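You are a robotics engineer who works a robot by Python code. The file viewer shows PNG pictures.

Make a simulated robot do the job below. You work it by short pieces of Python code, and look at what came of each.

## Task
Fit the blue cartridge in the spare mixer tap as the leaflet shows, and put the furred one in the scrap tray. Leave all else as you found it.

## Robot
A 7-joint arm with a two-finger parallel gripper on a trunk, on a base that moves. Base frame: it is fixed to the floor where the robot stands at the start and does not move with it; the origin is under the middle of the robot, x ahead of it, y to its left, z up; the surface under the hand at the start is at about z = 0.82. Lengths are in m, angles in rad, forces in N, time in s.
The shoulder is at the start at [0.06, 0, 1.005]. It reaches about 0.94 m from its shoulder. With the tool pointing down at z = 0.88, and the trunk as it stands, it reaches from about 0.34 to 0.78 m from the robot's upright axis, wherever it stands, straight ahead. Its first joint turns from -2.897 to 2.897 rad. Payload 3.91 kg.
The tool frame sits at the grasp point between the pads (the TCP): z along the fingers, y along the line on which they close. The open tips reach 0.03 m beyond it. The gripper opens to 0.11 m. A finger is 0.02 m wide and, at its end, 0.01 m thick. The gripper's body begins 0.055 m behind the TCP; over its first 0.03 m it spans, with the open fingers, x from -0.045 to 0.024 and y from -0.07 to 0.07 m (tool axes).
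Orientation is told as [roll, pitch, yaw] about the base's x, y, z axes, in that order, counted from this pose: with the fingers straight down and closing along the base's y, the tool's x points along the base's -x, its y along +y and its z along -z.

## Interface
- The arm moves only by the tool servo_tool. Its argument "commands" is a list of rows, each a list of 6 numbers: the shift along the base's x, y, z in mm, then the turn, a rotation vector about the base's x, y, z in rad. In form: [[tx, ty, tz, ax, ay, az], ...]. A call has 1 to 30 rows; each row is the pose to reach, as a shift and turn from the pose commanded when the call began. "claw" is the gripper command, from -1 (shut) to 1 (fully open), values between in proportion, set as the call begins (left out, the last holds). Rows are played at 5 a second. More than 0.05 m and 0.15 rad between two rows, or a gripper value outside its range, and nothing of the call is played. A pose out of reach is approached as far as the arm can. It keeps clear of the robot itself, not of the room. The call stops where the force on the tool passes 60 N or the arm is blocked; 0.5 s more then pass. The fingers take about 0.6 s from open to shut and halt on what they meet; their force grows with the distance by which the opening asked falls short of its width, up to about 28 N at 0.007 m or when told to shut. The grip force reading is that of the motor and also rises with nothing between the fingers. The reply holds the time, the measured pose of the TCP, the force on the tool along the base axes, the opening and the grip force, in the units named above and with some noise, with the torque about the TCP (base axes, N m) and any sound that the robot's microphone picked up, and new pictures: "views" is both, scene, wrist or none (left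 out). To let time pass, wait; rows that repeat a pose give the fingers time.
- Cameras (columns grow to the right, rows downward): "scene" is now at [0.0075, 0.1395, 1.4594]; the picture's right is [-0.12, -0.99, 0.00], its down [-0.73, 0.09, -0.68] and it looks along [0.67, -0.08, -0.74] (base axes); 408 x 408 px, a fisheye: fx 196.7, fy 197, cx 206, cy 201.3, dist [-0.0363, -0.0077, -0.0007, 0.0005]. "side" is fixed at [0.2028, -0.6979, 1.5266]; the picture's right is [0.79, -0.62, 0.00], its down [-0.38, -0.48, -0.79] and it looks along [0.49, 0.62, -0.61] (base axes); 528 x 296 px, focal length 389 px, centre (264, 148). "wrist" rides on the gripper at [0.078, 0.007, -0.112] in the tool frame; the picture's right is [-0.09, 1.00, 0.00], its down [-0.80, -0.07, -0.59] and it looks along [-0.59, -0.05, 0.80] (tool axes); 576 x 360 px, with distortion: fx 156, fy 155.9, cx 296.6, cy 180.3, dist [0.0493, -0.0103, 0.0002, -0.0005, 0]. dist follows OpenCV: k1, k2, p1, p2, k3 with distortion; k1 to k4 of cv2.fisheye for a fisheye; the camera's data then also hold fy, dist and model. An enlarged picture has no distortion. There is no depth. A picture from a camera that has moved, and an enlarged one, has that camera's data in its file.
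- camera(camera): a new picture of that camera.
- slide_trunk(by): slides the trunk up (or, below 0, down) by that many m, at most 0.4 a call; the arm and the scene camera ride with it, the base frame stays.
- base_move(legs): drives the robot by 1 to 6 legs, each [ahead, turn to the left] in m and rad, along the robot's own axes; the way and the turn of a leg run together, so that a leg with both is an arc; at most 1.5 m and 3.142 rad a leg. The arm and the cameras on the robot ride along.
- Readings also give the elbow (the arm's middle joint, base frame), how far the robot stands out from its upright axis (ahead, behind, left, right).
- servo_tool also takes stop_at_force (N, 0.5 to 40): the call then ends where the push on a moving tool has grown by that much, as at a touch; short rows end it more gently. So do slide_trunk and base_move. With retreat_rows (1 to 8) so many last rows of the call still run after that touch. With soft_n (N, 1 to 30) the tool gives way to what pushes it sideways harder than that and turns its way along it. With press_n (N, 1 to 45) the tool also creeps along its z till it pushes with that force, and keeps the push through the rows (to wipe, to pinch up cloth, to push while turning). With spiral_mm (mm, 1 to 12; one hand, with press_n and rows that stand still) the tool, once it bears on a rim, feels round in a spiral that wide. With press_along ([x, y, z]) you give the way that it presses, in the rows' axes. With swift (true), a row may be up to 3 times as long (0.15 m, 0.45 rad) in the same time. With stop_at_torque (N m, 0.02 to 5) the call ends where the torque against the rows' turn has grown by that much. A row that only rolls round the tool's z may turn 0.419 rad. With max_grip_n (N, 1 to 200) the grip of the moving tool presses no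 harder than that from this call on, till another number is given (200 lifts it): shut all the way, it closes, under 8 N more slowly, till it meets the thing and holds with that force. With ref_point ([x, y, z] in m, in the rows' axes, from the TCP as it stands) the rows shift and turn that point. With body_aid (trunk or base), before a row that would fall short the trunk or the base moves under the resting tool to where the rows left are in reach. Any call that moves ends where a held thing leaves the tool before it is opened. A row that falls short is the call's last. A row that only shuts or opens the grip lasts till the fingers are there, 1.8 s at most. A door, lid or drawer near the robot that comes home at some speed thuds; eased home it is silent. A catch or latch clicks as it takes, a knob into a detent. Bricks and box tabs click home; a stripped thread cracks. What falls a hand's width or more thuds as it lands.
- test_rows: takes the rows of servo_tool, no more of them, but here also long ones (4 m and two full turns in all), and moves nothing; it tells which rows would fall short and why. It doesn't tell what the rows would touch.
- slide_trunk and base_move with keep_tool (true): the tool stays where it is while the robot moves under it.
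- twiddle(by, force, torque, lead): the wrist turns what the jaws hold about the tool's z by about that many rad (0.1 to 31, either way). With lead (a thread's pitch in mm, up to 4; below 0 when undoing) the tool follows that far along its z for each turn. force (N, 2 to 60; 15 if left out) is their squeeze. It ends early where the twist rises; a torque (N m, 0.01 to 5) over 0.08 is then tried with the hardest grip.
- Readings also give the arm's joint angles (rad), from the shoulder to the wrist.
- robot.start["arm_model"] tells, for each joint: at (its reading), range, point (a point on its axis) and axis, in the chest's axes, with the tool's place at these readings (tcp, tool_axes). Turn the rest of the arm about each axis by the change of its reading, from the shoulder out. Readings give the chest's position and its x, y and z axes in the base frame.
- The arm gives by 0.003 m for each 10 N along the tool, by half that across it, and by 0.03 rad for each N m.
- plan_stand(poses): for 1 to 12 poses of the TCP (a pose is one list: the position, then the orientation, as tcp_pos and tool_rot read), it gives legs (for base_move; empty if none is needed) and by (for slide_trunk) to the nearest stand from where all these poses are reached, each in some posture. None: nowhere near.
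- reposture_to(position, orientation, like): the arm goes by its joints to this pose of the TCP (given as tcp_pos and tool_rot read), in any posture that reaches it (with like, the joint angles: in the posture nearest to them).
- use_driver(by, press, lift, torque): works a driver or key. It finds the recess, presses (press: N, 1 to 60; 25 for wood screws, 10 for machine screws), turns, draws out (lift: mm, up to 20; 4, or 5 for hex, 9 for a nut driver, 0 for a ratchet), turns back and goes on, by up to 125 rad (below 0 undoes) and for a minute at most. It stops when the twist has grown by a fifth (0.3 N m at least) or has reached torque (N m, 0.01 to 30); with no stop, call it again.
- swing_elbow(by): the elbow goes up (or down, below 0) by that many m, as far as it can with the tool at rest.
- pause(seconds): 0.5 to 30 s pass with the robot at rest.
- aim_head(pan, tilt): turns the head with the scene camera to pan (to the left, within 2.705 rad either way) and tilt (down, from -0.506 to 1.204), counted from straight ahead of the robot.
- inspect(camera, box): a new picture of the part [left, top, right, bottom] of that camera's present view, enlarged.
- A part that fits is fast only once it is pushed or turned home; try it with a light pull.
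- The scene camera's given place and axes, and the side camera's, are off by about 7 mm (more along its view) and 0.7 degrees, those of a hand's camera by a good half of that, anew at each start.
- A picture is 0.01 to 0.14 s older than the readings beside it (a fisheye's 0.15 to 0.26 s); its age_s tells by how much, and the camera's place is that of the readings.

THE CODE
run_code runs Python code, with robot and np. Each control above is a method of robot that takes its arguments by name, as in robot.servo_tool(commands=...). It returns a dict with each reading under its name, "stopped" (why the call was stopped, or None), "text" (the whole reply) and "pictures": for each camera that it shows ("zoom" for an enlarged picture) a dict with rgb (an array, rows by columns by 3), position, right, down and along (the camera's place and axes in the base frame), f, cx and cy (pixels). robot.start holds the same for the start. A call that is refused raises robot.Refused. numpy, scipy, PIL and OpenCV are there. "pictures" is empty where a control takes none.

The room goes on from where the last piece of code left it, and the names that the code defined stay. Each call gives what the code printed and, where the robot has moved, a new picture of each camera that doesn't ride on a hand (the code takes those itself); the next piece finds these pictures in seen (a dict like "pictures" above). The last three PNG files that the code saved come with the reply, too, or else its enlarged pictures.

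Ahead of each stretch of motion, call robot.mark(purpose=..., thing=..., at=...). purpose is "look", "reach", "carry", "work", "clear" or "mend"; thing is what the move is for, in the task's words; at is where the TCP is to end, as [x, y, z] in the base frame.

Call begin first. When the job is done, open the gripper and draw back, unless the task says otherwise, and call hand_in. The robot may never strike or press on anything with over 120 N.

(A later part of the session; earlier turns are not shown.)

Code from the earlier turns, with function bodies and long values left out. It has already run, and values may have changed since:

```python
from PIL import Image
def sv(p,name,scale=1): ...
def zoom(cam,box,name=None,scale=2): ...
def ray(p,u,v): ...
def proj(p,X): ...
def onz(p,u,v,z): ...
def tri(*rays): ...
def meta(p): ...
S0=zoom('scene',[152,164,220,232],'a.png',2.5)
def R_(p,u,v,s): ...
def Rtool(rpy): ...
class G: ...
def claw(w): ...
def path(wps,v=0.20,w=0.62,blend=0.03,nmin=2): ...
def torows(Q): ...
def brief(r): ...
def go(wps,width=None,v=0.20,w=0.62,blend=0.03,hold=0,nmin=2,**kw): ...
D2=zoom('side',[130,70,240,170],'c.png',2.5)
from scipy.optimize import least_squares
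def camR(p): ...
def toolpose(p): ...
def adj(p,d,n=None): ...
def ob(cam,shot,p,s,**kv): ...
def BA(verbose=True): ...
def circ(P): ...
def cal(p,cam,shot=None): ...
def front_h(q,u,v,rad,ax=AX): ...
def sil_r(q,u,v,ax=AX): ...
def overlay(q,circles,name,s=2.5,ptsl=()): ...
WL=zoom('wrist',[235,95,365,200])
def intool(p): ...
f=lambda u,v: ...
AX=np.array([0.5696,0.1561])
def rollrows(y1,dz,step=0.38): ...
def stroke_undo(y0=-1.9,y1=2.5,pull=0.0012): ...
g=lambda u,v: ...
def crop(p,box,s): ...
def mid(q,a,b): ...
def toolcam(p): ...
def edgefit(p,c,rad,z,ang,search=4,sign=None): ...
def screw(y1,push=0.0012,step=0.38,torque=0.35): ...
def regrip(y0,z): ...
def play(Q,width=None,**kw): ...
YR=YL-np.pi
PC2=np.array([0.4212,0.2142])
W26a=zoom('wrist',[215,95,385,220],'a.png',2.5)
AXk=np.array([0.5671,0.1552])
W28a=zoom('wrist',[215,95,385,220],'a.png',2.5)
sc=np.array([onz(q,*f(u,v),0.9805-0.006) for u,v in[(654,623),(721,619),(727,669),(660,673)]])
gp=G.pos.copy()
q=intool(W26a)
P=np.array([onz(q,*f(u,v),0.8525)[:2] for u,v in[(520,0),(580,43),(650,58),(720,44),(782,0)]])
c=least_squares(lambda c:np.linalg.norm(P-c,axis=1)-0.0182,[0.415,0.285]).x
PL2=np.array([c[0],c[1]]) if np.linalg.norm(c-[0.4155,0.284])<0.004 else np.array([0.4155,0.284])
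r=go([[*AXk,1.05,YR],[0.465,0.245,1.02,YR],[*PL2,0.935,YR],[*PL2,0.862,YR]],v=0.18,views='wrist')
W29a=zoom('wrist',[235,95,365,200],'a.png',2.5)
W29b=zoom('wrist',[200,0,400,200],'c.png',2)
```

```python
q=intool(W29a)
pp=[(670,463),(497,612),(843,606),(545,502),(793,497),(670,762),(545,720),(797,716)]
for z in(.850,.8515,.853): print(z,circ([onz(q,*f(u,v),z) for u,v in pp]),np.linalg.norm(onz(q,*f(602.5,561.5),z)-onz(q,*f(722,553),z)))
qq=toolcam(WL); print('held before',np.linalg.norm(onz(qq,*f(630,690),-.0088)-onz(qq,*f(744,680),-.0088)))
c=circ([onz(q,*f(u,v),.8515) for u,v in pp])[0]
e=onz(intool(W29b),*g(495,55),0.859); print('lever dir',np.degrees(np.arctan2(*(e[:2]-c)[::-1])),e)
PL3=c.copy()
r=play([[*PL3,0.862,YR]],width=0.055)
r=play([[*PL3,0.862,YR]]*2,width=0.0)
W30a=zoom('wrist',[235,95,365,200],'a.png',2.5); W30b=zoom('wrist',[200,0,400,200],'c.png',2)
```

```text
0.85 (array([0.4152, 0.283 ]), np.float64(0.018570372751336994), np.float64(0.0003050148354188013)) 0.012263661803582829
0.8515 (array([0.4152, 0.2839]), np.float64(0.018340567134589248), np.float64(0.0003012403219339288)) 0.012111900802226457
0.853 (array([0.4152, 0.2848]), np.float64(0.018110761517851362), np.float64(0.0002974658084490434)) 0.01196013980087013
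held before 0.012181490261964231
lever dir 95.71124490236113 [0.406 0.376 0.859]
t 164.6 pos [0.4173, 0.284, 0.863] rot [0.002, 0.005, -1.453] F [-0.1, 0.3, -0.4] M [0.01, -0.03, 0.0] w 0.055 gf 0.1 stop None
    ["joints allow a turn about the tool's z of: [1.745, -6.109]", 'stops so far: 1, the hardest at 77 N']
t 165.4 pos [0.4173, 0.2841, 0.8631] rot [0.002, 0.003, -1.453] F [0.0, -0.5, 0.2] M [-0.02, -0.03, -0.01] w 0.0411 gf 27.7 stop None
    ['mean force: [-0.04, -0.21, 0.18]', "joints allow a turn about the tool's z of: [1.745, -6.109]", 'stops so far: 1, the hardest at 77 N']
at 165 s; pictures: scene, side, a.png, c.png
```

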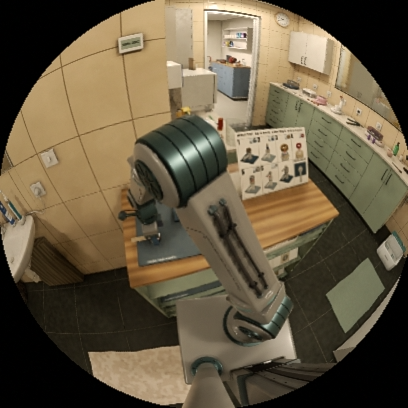

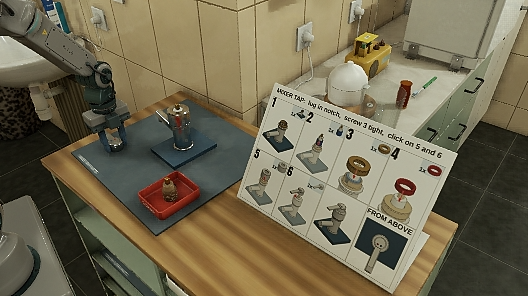

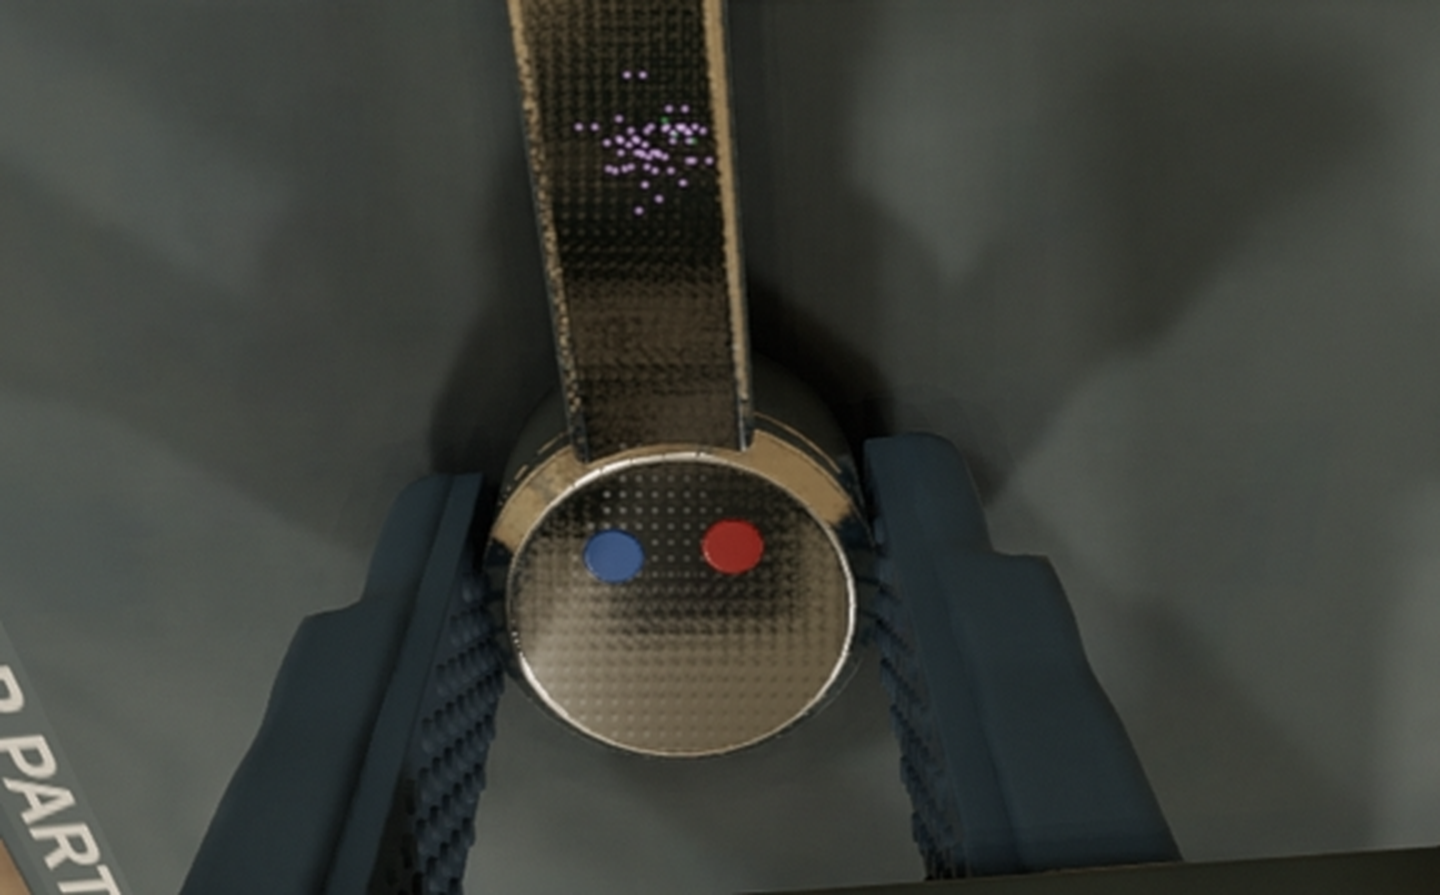

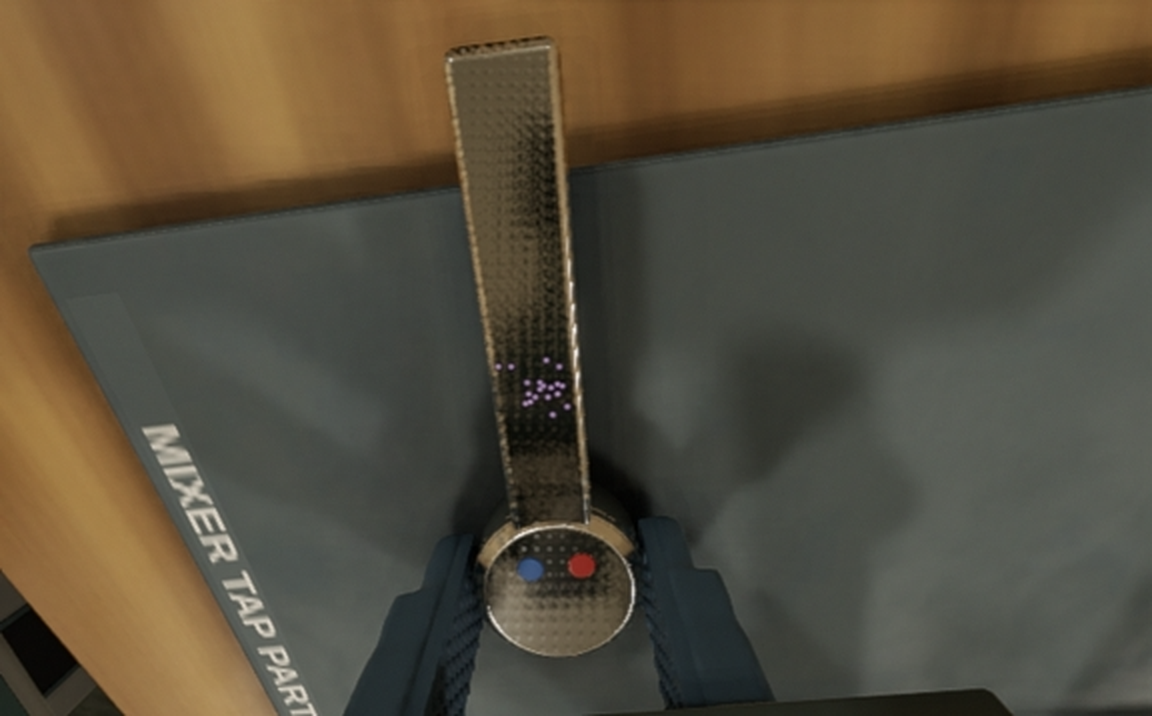

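```python
AXl=np.array([0.5674,0.1545]); YV=YR+np.radians(0.3)
robot.mark(purpose='carry',thing='lever of the mixer tap',at=[*AXl,1.0])
r=go([[*PL3,0.94,YR],[0.465,0.245,1.035,YR],[*AXl,1.065,YV],[*AXl,1.021,YV]],v=0.18,views='wrist'); print(toolpose(r['pictures']['wrist'])[0])
D39=zoom('side',[145,75,215,125],'b.png',2.5); W31a=zoom('wrist',[235,95,365,200],'a.png',2.5); S39=zoom('scene',[168,165,202,199],'c.png',2.5)
```

```text
t 168.5 pos [0.5688, 0.1544, 1.0224] rot [0.002, 0.003, -1.453] F [-0.4, 0.5, -1.4] M [-0.01, -0.01, -0.02] w 0.0411 gf 28.0 stop None
    ["joints allow a turn about the tool's z of: [2.094, -5.585]", 'stops so far: 1, the hardest at 77 N']
[0.5688 0.1552 1.0218]
at 168 s; pictures: scene, side, b.png, a.png, c.png
```

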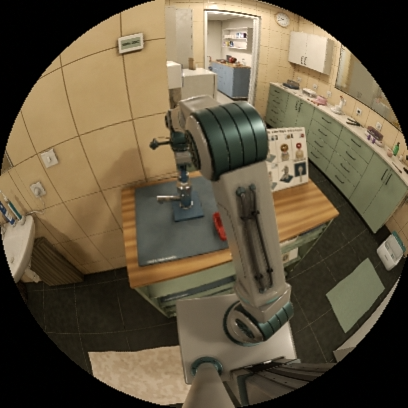

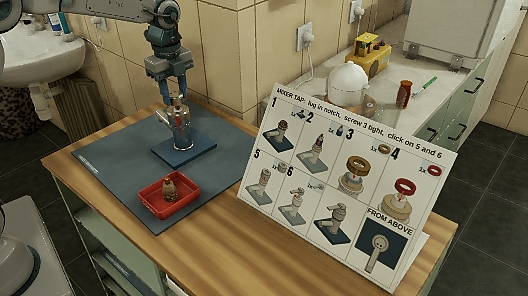

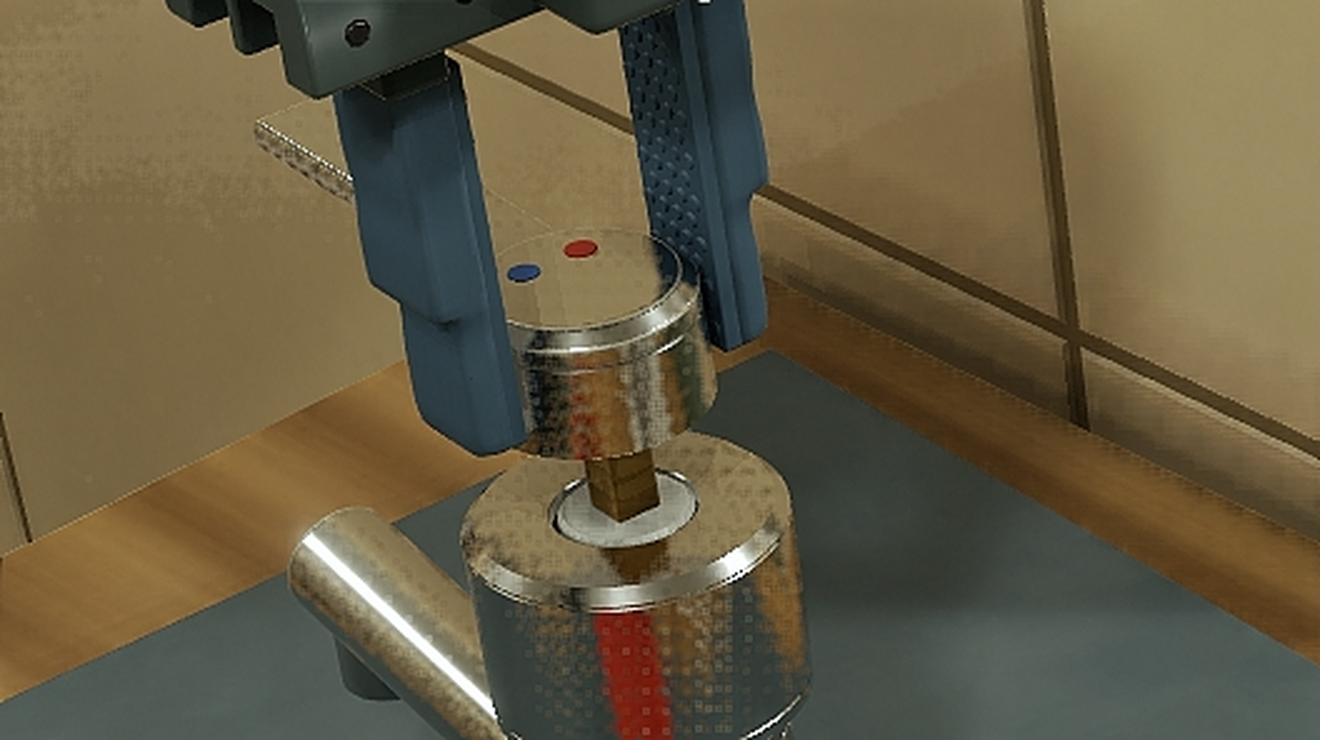

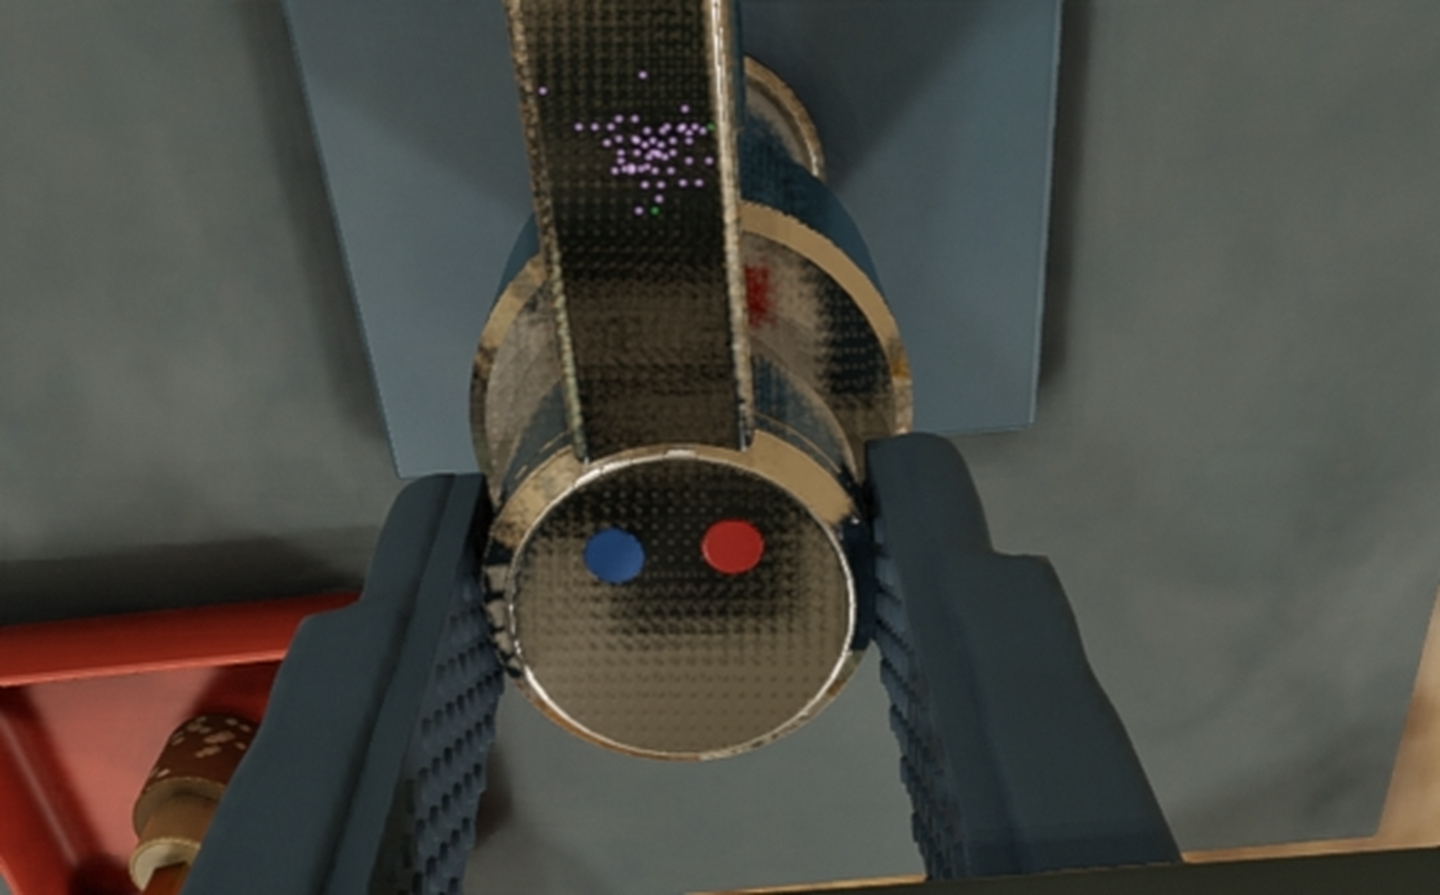

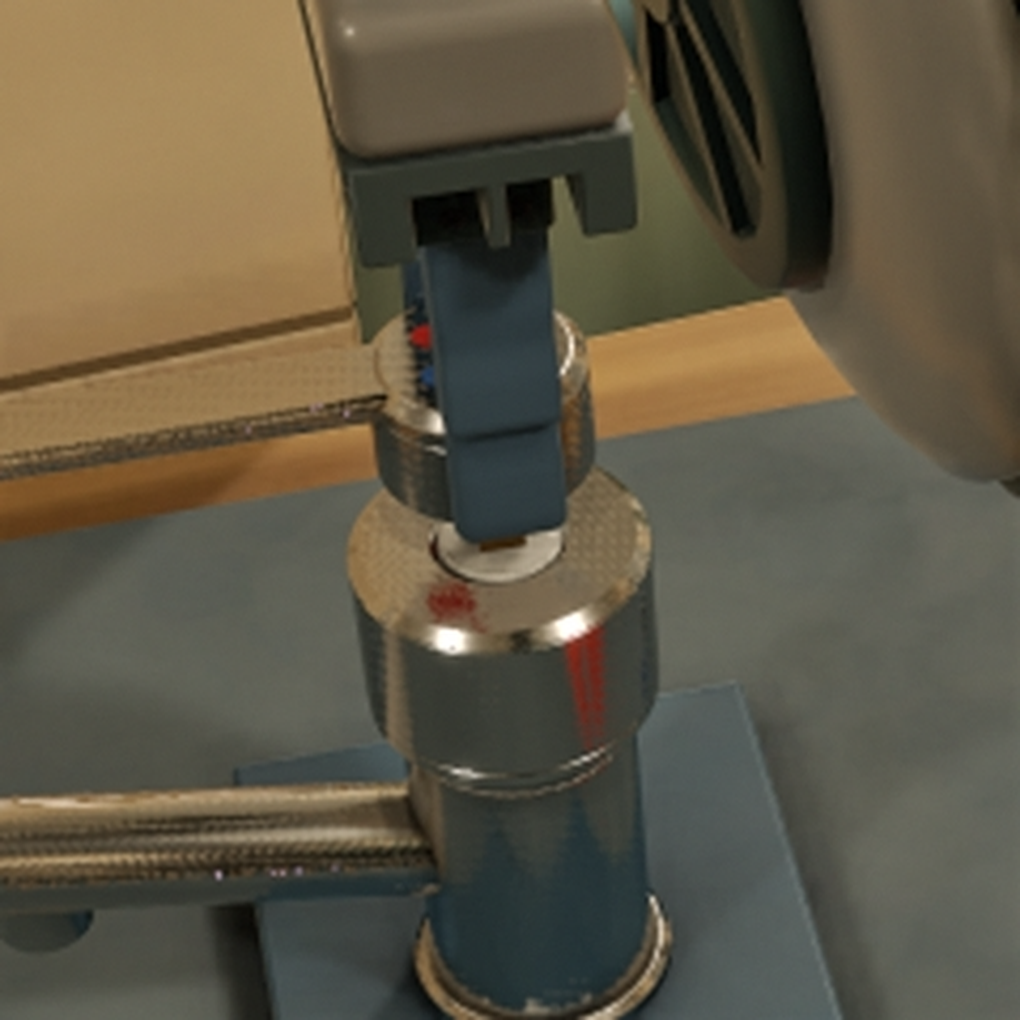

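```python
q=intool(W31a)
print('hub',circ([onz(q,*f(u,v),1.021-0.0108) for u,v in[(681,455),(509,605),(854,600),(556,495),(804,490),(681,755),(556,713),(808,709)]]))
print('cap',circ([onz(q,*f(u,v),0.9605) for u,v in[(471,400),(913,400),(490,315),(535,258),(790,216),(860,270),(900,340)]]))
q=cal(S39,'scene'); print('scene hub',mid(q,(376,455),(595,440)),'cap',mid(q,(348,555),(655,540)),'white',mid(q,(437,548),(563,537)))
q=cal(D39,'side'); print('side hub right',sil_r(q,*f(717,385),AX),'stem',mid(q,(587,475),(657,470)),'cap',mid(q,(461,540),(793,505)))
print('dots',onz(q,*f(581,249),1.0112),onz(q,*f(523.5,273),1.0112))
q=cal(D2,'side'); print('dots at start',onz(q,*f(595,215),.9893),onz(q,*f(567,227.5),.9893))
```

```text
hub (array([0.5674, 0.155 ]), np.float64(0.018284010574170152), np.float64(0.0002848545081545953))
cap (array([0.5685, 0.1547]), np.float64(0.02949513402416319), np.float64(0.00013004288193681427))
scene hub (np.float64(-0.72), np.float64(41.7)) cap (np.float64(0.29), np.float64(59.8)) white (np.float64(-0.05), np.float64(24.6))
side hub right 0.019842318482549193 stem (np.float64(0.68), np.float64(12.5)) cap (np.float64(0.27), np.float64(59.7))
dots [0.574  0.1661 1.0112] [0.5619 0.1648 1.0112]
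dots at start [0.5746 0.1652 0.9893] [0.5625 0.1637 0.9893]
at 168 s; pictures: none, as the robot has not moved
```

```python
AXl=np.array([0.5686,0.1539])
robot.mark(purpose='work',thing='lever of the mixer tap',at=[*AXl,1.0])
r=go([[*AXl,1.020,YV],[*AXl,1.008,YV]],v=0.022,blend=0.0005,stop_at_force=6)
if not r['stopped'] and r['ft_force'][2]<4:
    r=go([[*AXl,0.9945,YV]],v=0.022,hold=1,stop_at_force=25,views='wrist'); print(toolpose(r['pictures']['wrist'])[0])
D40=zoom('side',[145,75,215,125],'b.png',2.5); W32a=zoom('wrist',[235,95,365,200],'a.png',2)
```

```text
t 170.2 pos [0.5699, 0.1529, 1.0094] rot [0.0, 0.004, -1.451] F [-0.1, 0.6, -2.2] M [0.03, 0.0, -0.02] w 0.0411 gf 28.2 stop None
    ["joints allow a turn about the tool's z of: [2.094, -5.585]", 'stops so far: 1, the hardest at 77 N']
t 172.0 pos [0.568, 0.1546, 0.9992] rot [0.002, 0.004, -1.451] F [-1.7, 2.7, 6.5] M [-0.02, 0.06, -0.04] w 0.0411 gf 28.3 stop None
    ["joints allow a turn about the tool's z of: [2.094, -5.585]", 'heard: snap', 'stops so far: 1, the hardest at 77 N']
[0.5697 0.1554 0.9996]
at 172 s; pictures: scene, side, b.png, a.png
```

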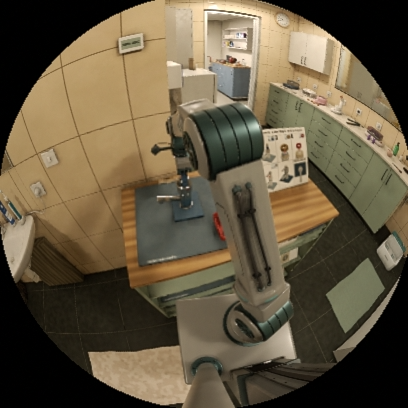

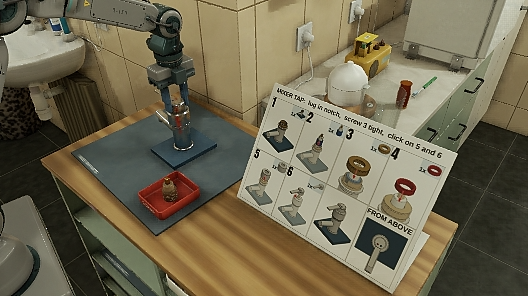

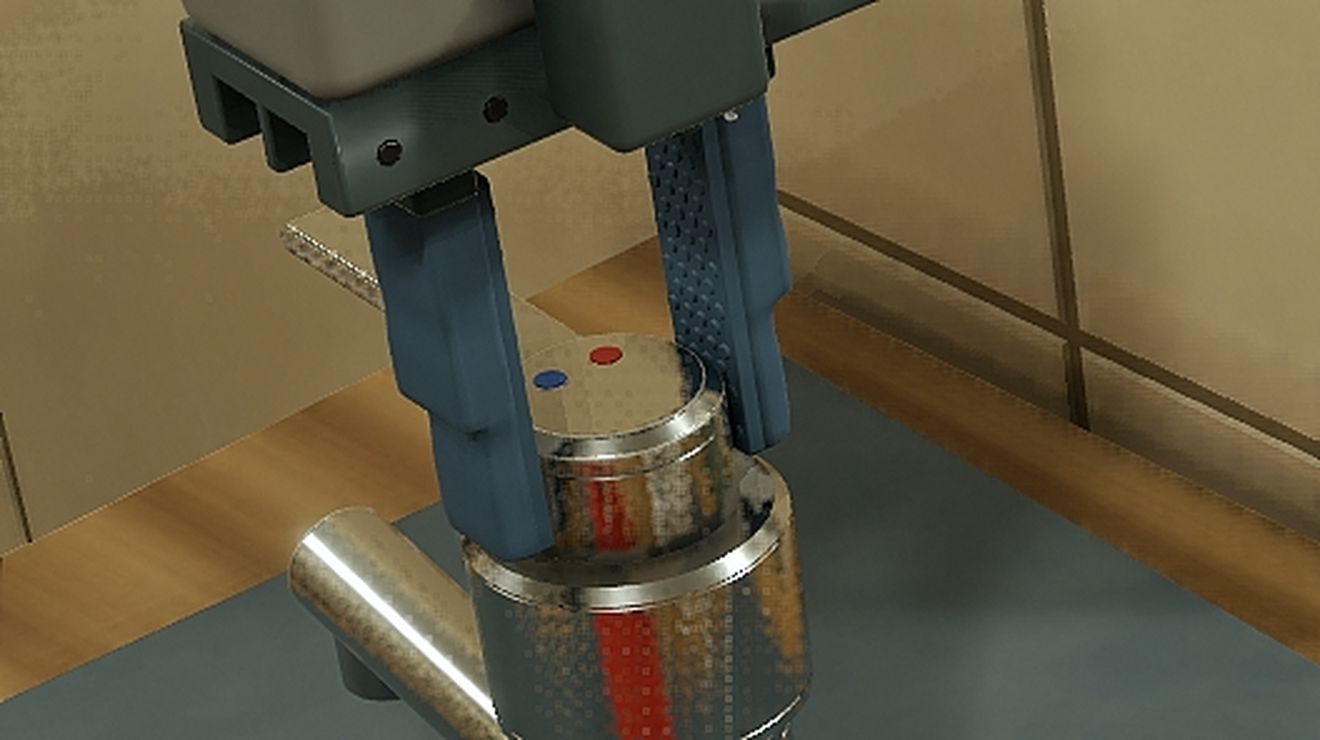

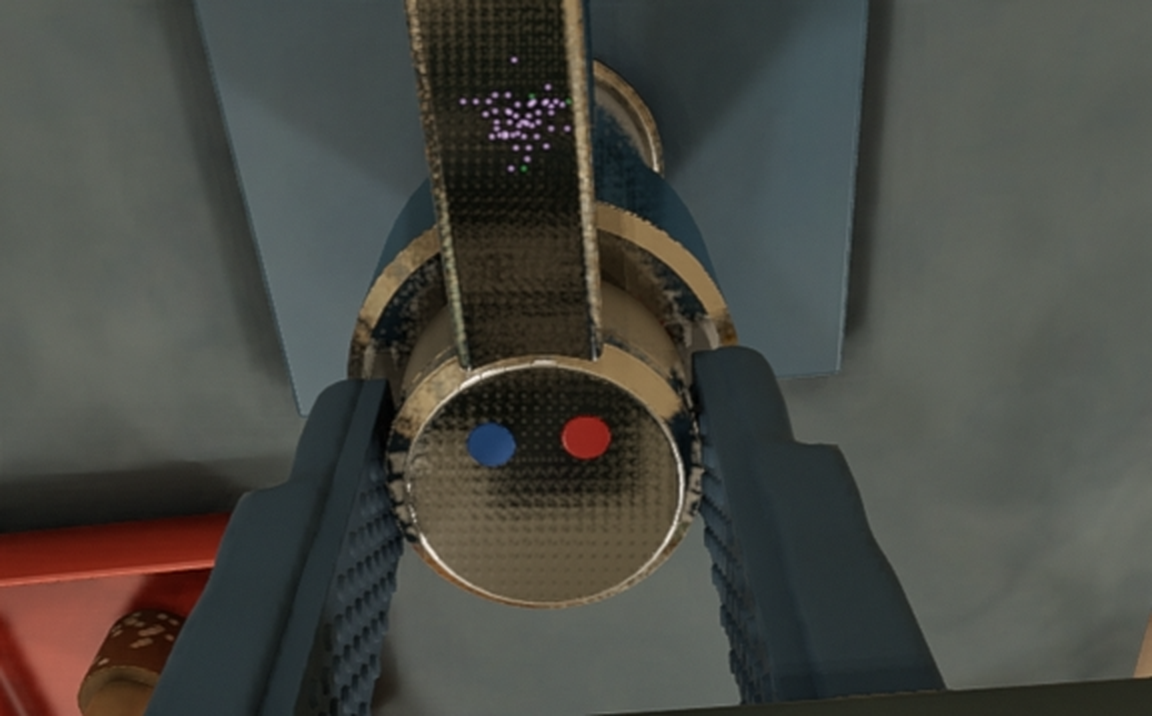

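```python
r=play([[*AXl,0.9975,YV],[*AXl,0.9995,YV],[*AXl,1.0005,YV],[*AXl,1.0005,YV],[*AXl,1.0005,YV]],views='wrist'); print(toolpose(r['pictures']['wrist'])[0])
D41=zoom('side',[145,75,215,125],'b.png',2.5)
```

```text
t 173.1 pos [0.568, 0.1546, 0.9992] rot [0.0, 0.004, -1.451] F [-3.2, 0.9, -3.8] M [0.03, -0.05, 0.0] w 0.0411 gf 28.1 stop None
    ['mean force: [-2.83, -0.4, -3.9]', "joints allow a turn about the tool's z of: [2.094, -5.585]", 'stops so far: 1, the hardest at 77 N']
[0.5698 0.1554 0.9996]
at 173 s; pictures: scene, side, b.png
```

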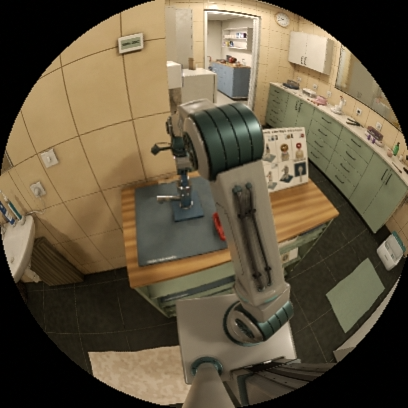

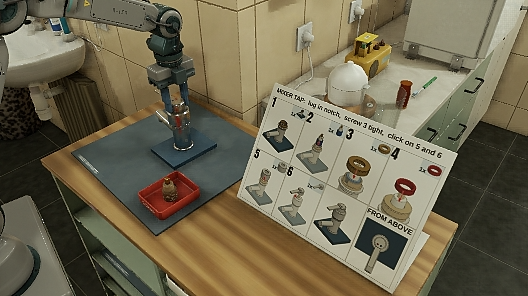

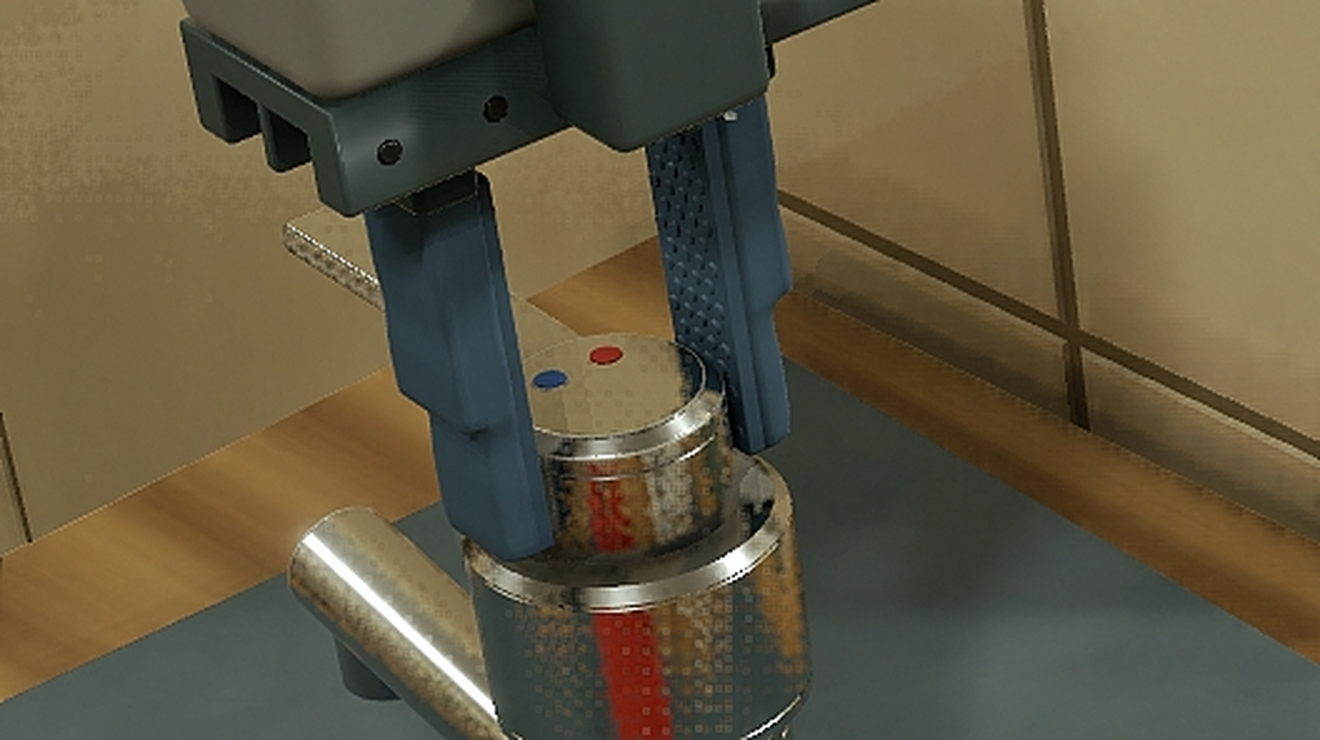

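```python
robot.mark(purpose='clear',thing='lever of the mixer tap',at=[0.45,0.04,1.13])
r=play([[*AXl,1.0,YV]]*2,width=0.11); assert not r['stopped']
r=go([[*AXl,1.09,YV],[0.45,0.04,1.13,YV]],v=0.18)
SE=zoom('scene',[152,164,220,232]); DE=zoom('side',[130,70,240,170])
Image.fromarray(np.hstack([S0['rgb'],SE['rgb']])).resize((1632,816),Image.LANCZOS).save('a.png')
Image.fromarray(np.vstack([D2['rgb'],DE['rgb']])).resize((1056,1184),Image.LANCZOS).save('b.png')
zoom('side',[60,70,330,250],'c.png',2)
```

```text
t 174.5 pos [0.5697, 0.1552, 0.9999] rot [0.004, 0.002, -1.445] F [0.5, 0.0, 0.0] M [-0.04, 0.01, 0.03] w 0.1101 gf 0.1 stop None
    ["joints allow a turn about the tool's z of: [2.094, -5.585]", 'stops so far: 1, the hardest at 77 N']
t 177.0 pos [0.4513, 0.0406, 1.131] rot [0.004, 0.002, -1.445] F [0.1, -1.0, 0.8] M [0.0, 0.0, -0.02] w 0.1101 gf 0.1 stop None
    ["joints allow a turn about the tool's z of: [1.396, -4.538]", 'stops so far: 1, the hardest at 77 N']
at 177 s; pictures: scene, side, a.png, b.png, c.png
```

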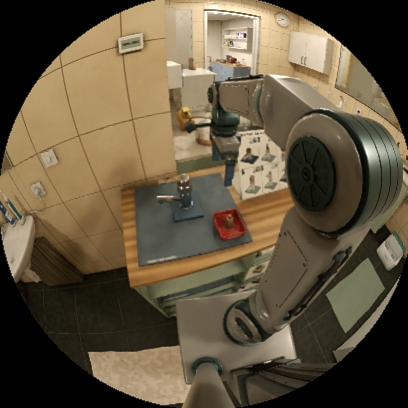

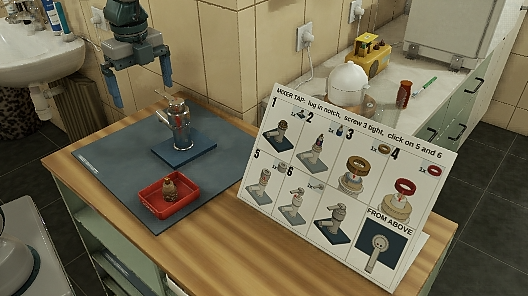

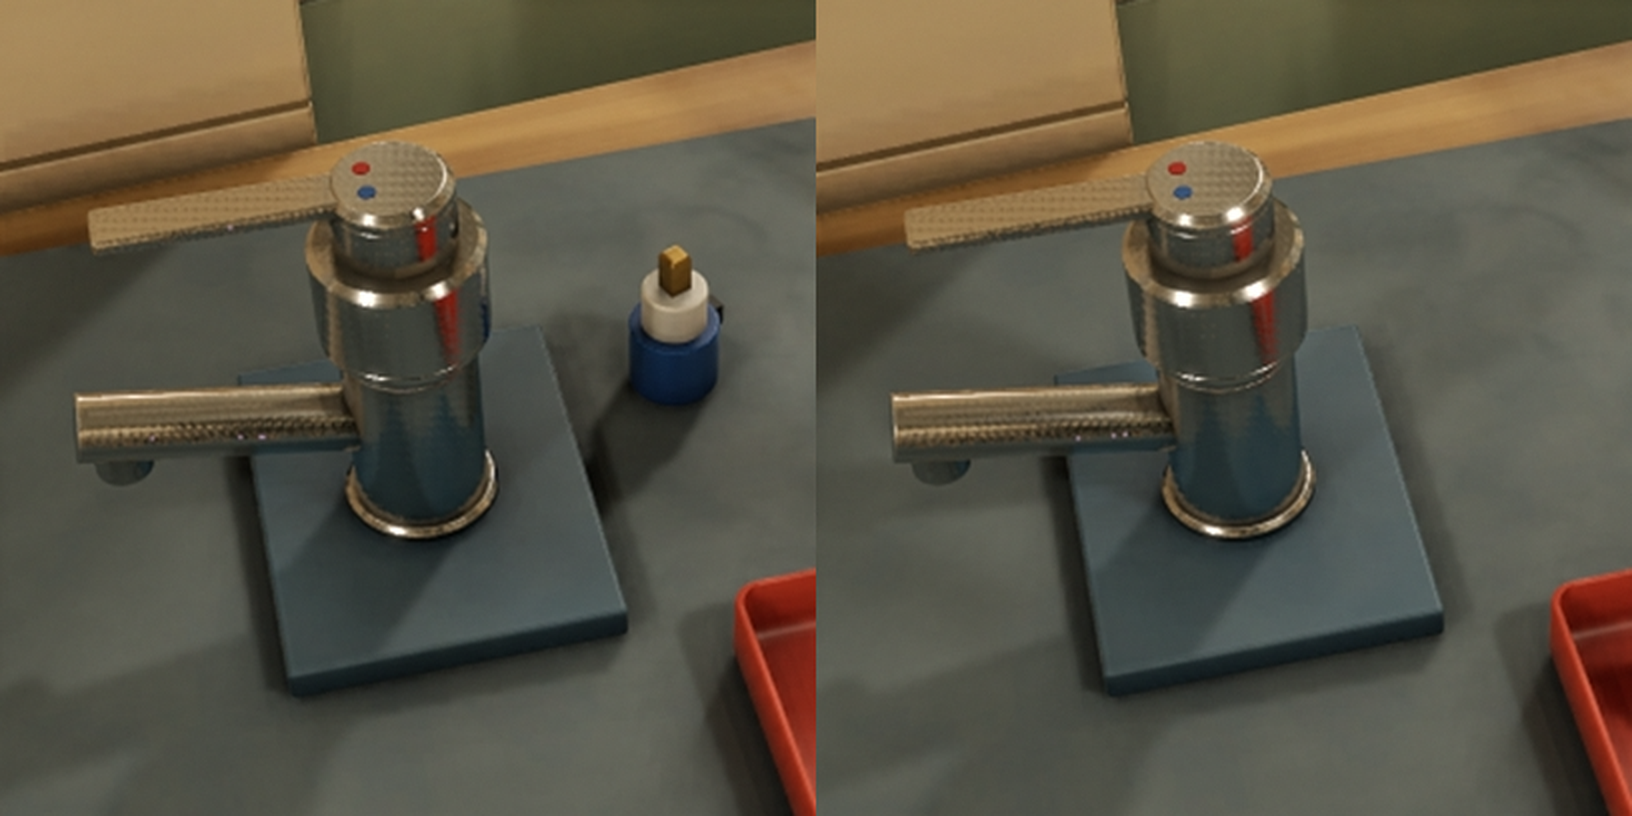

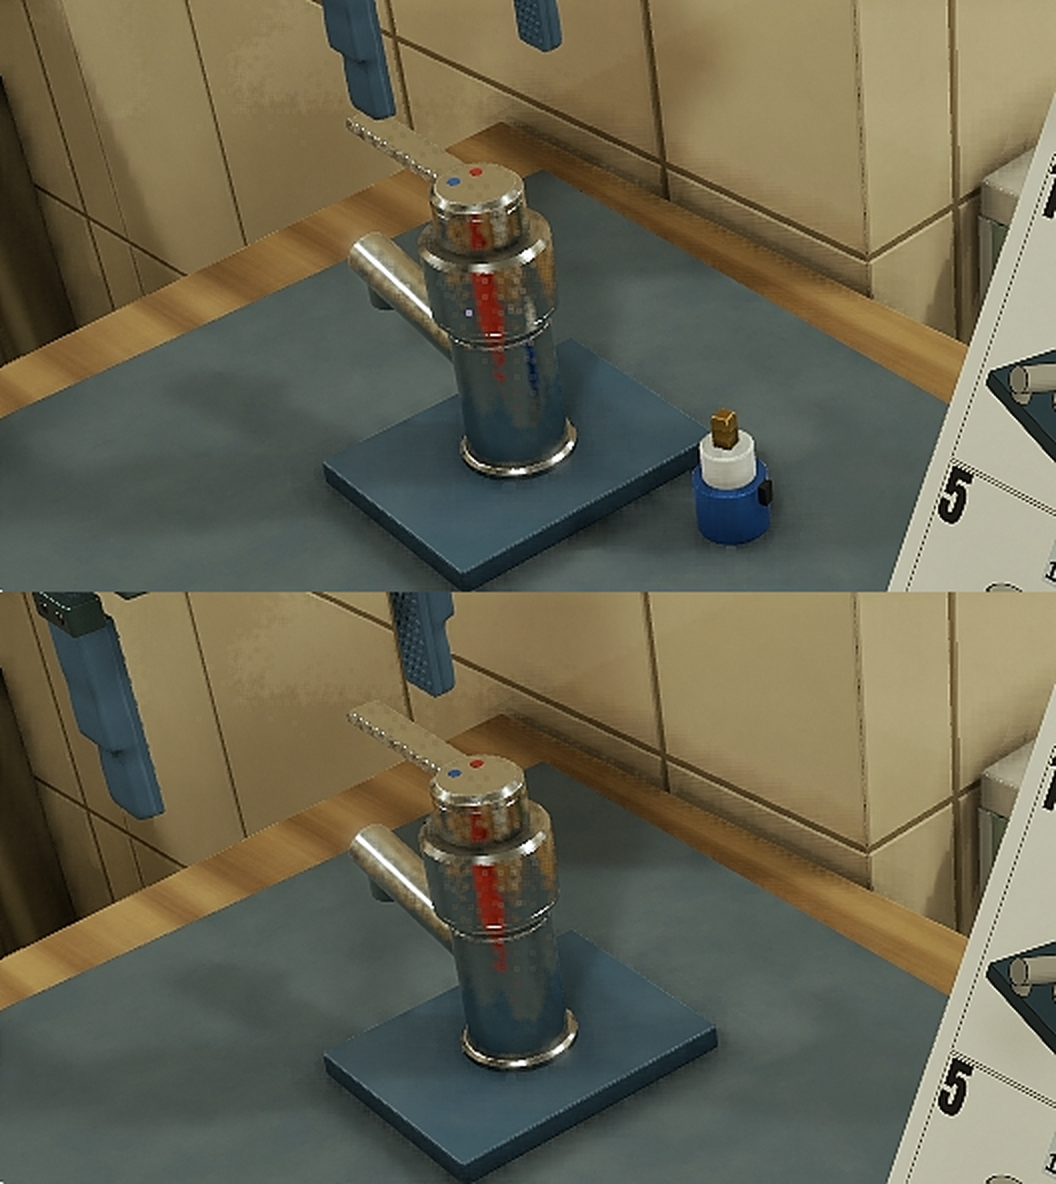

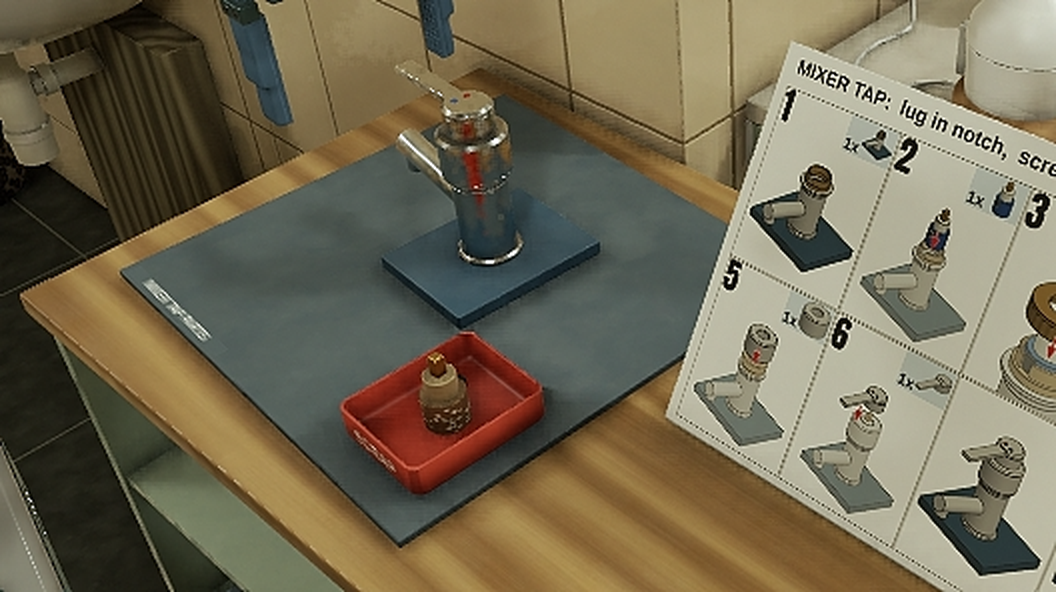

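Request:
hand_in()

```text
Handed in.
```

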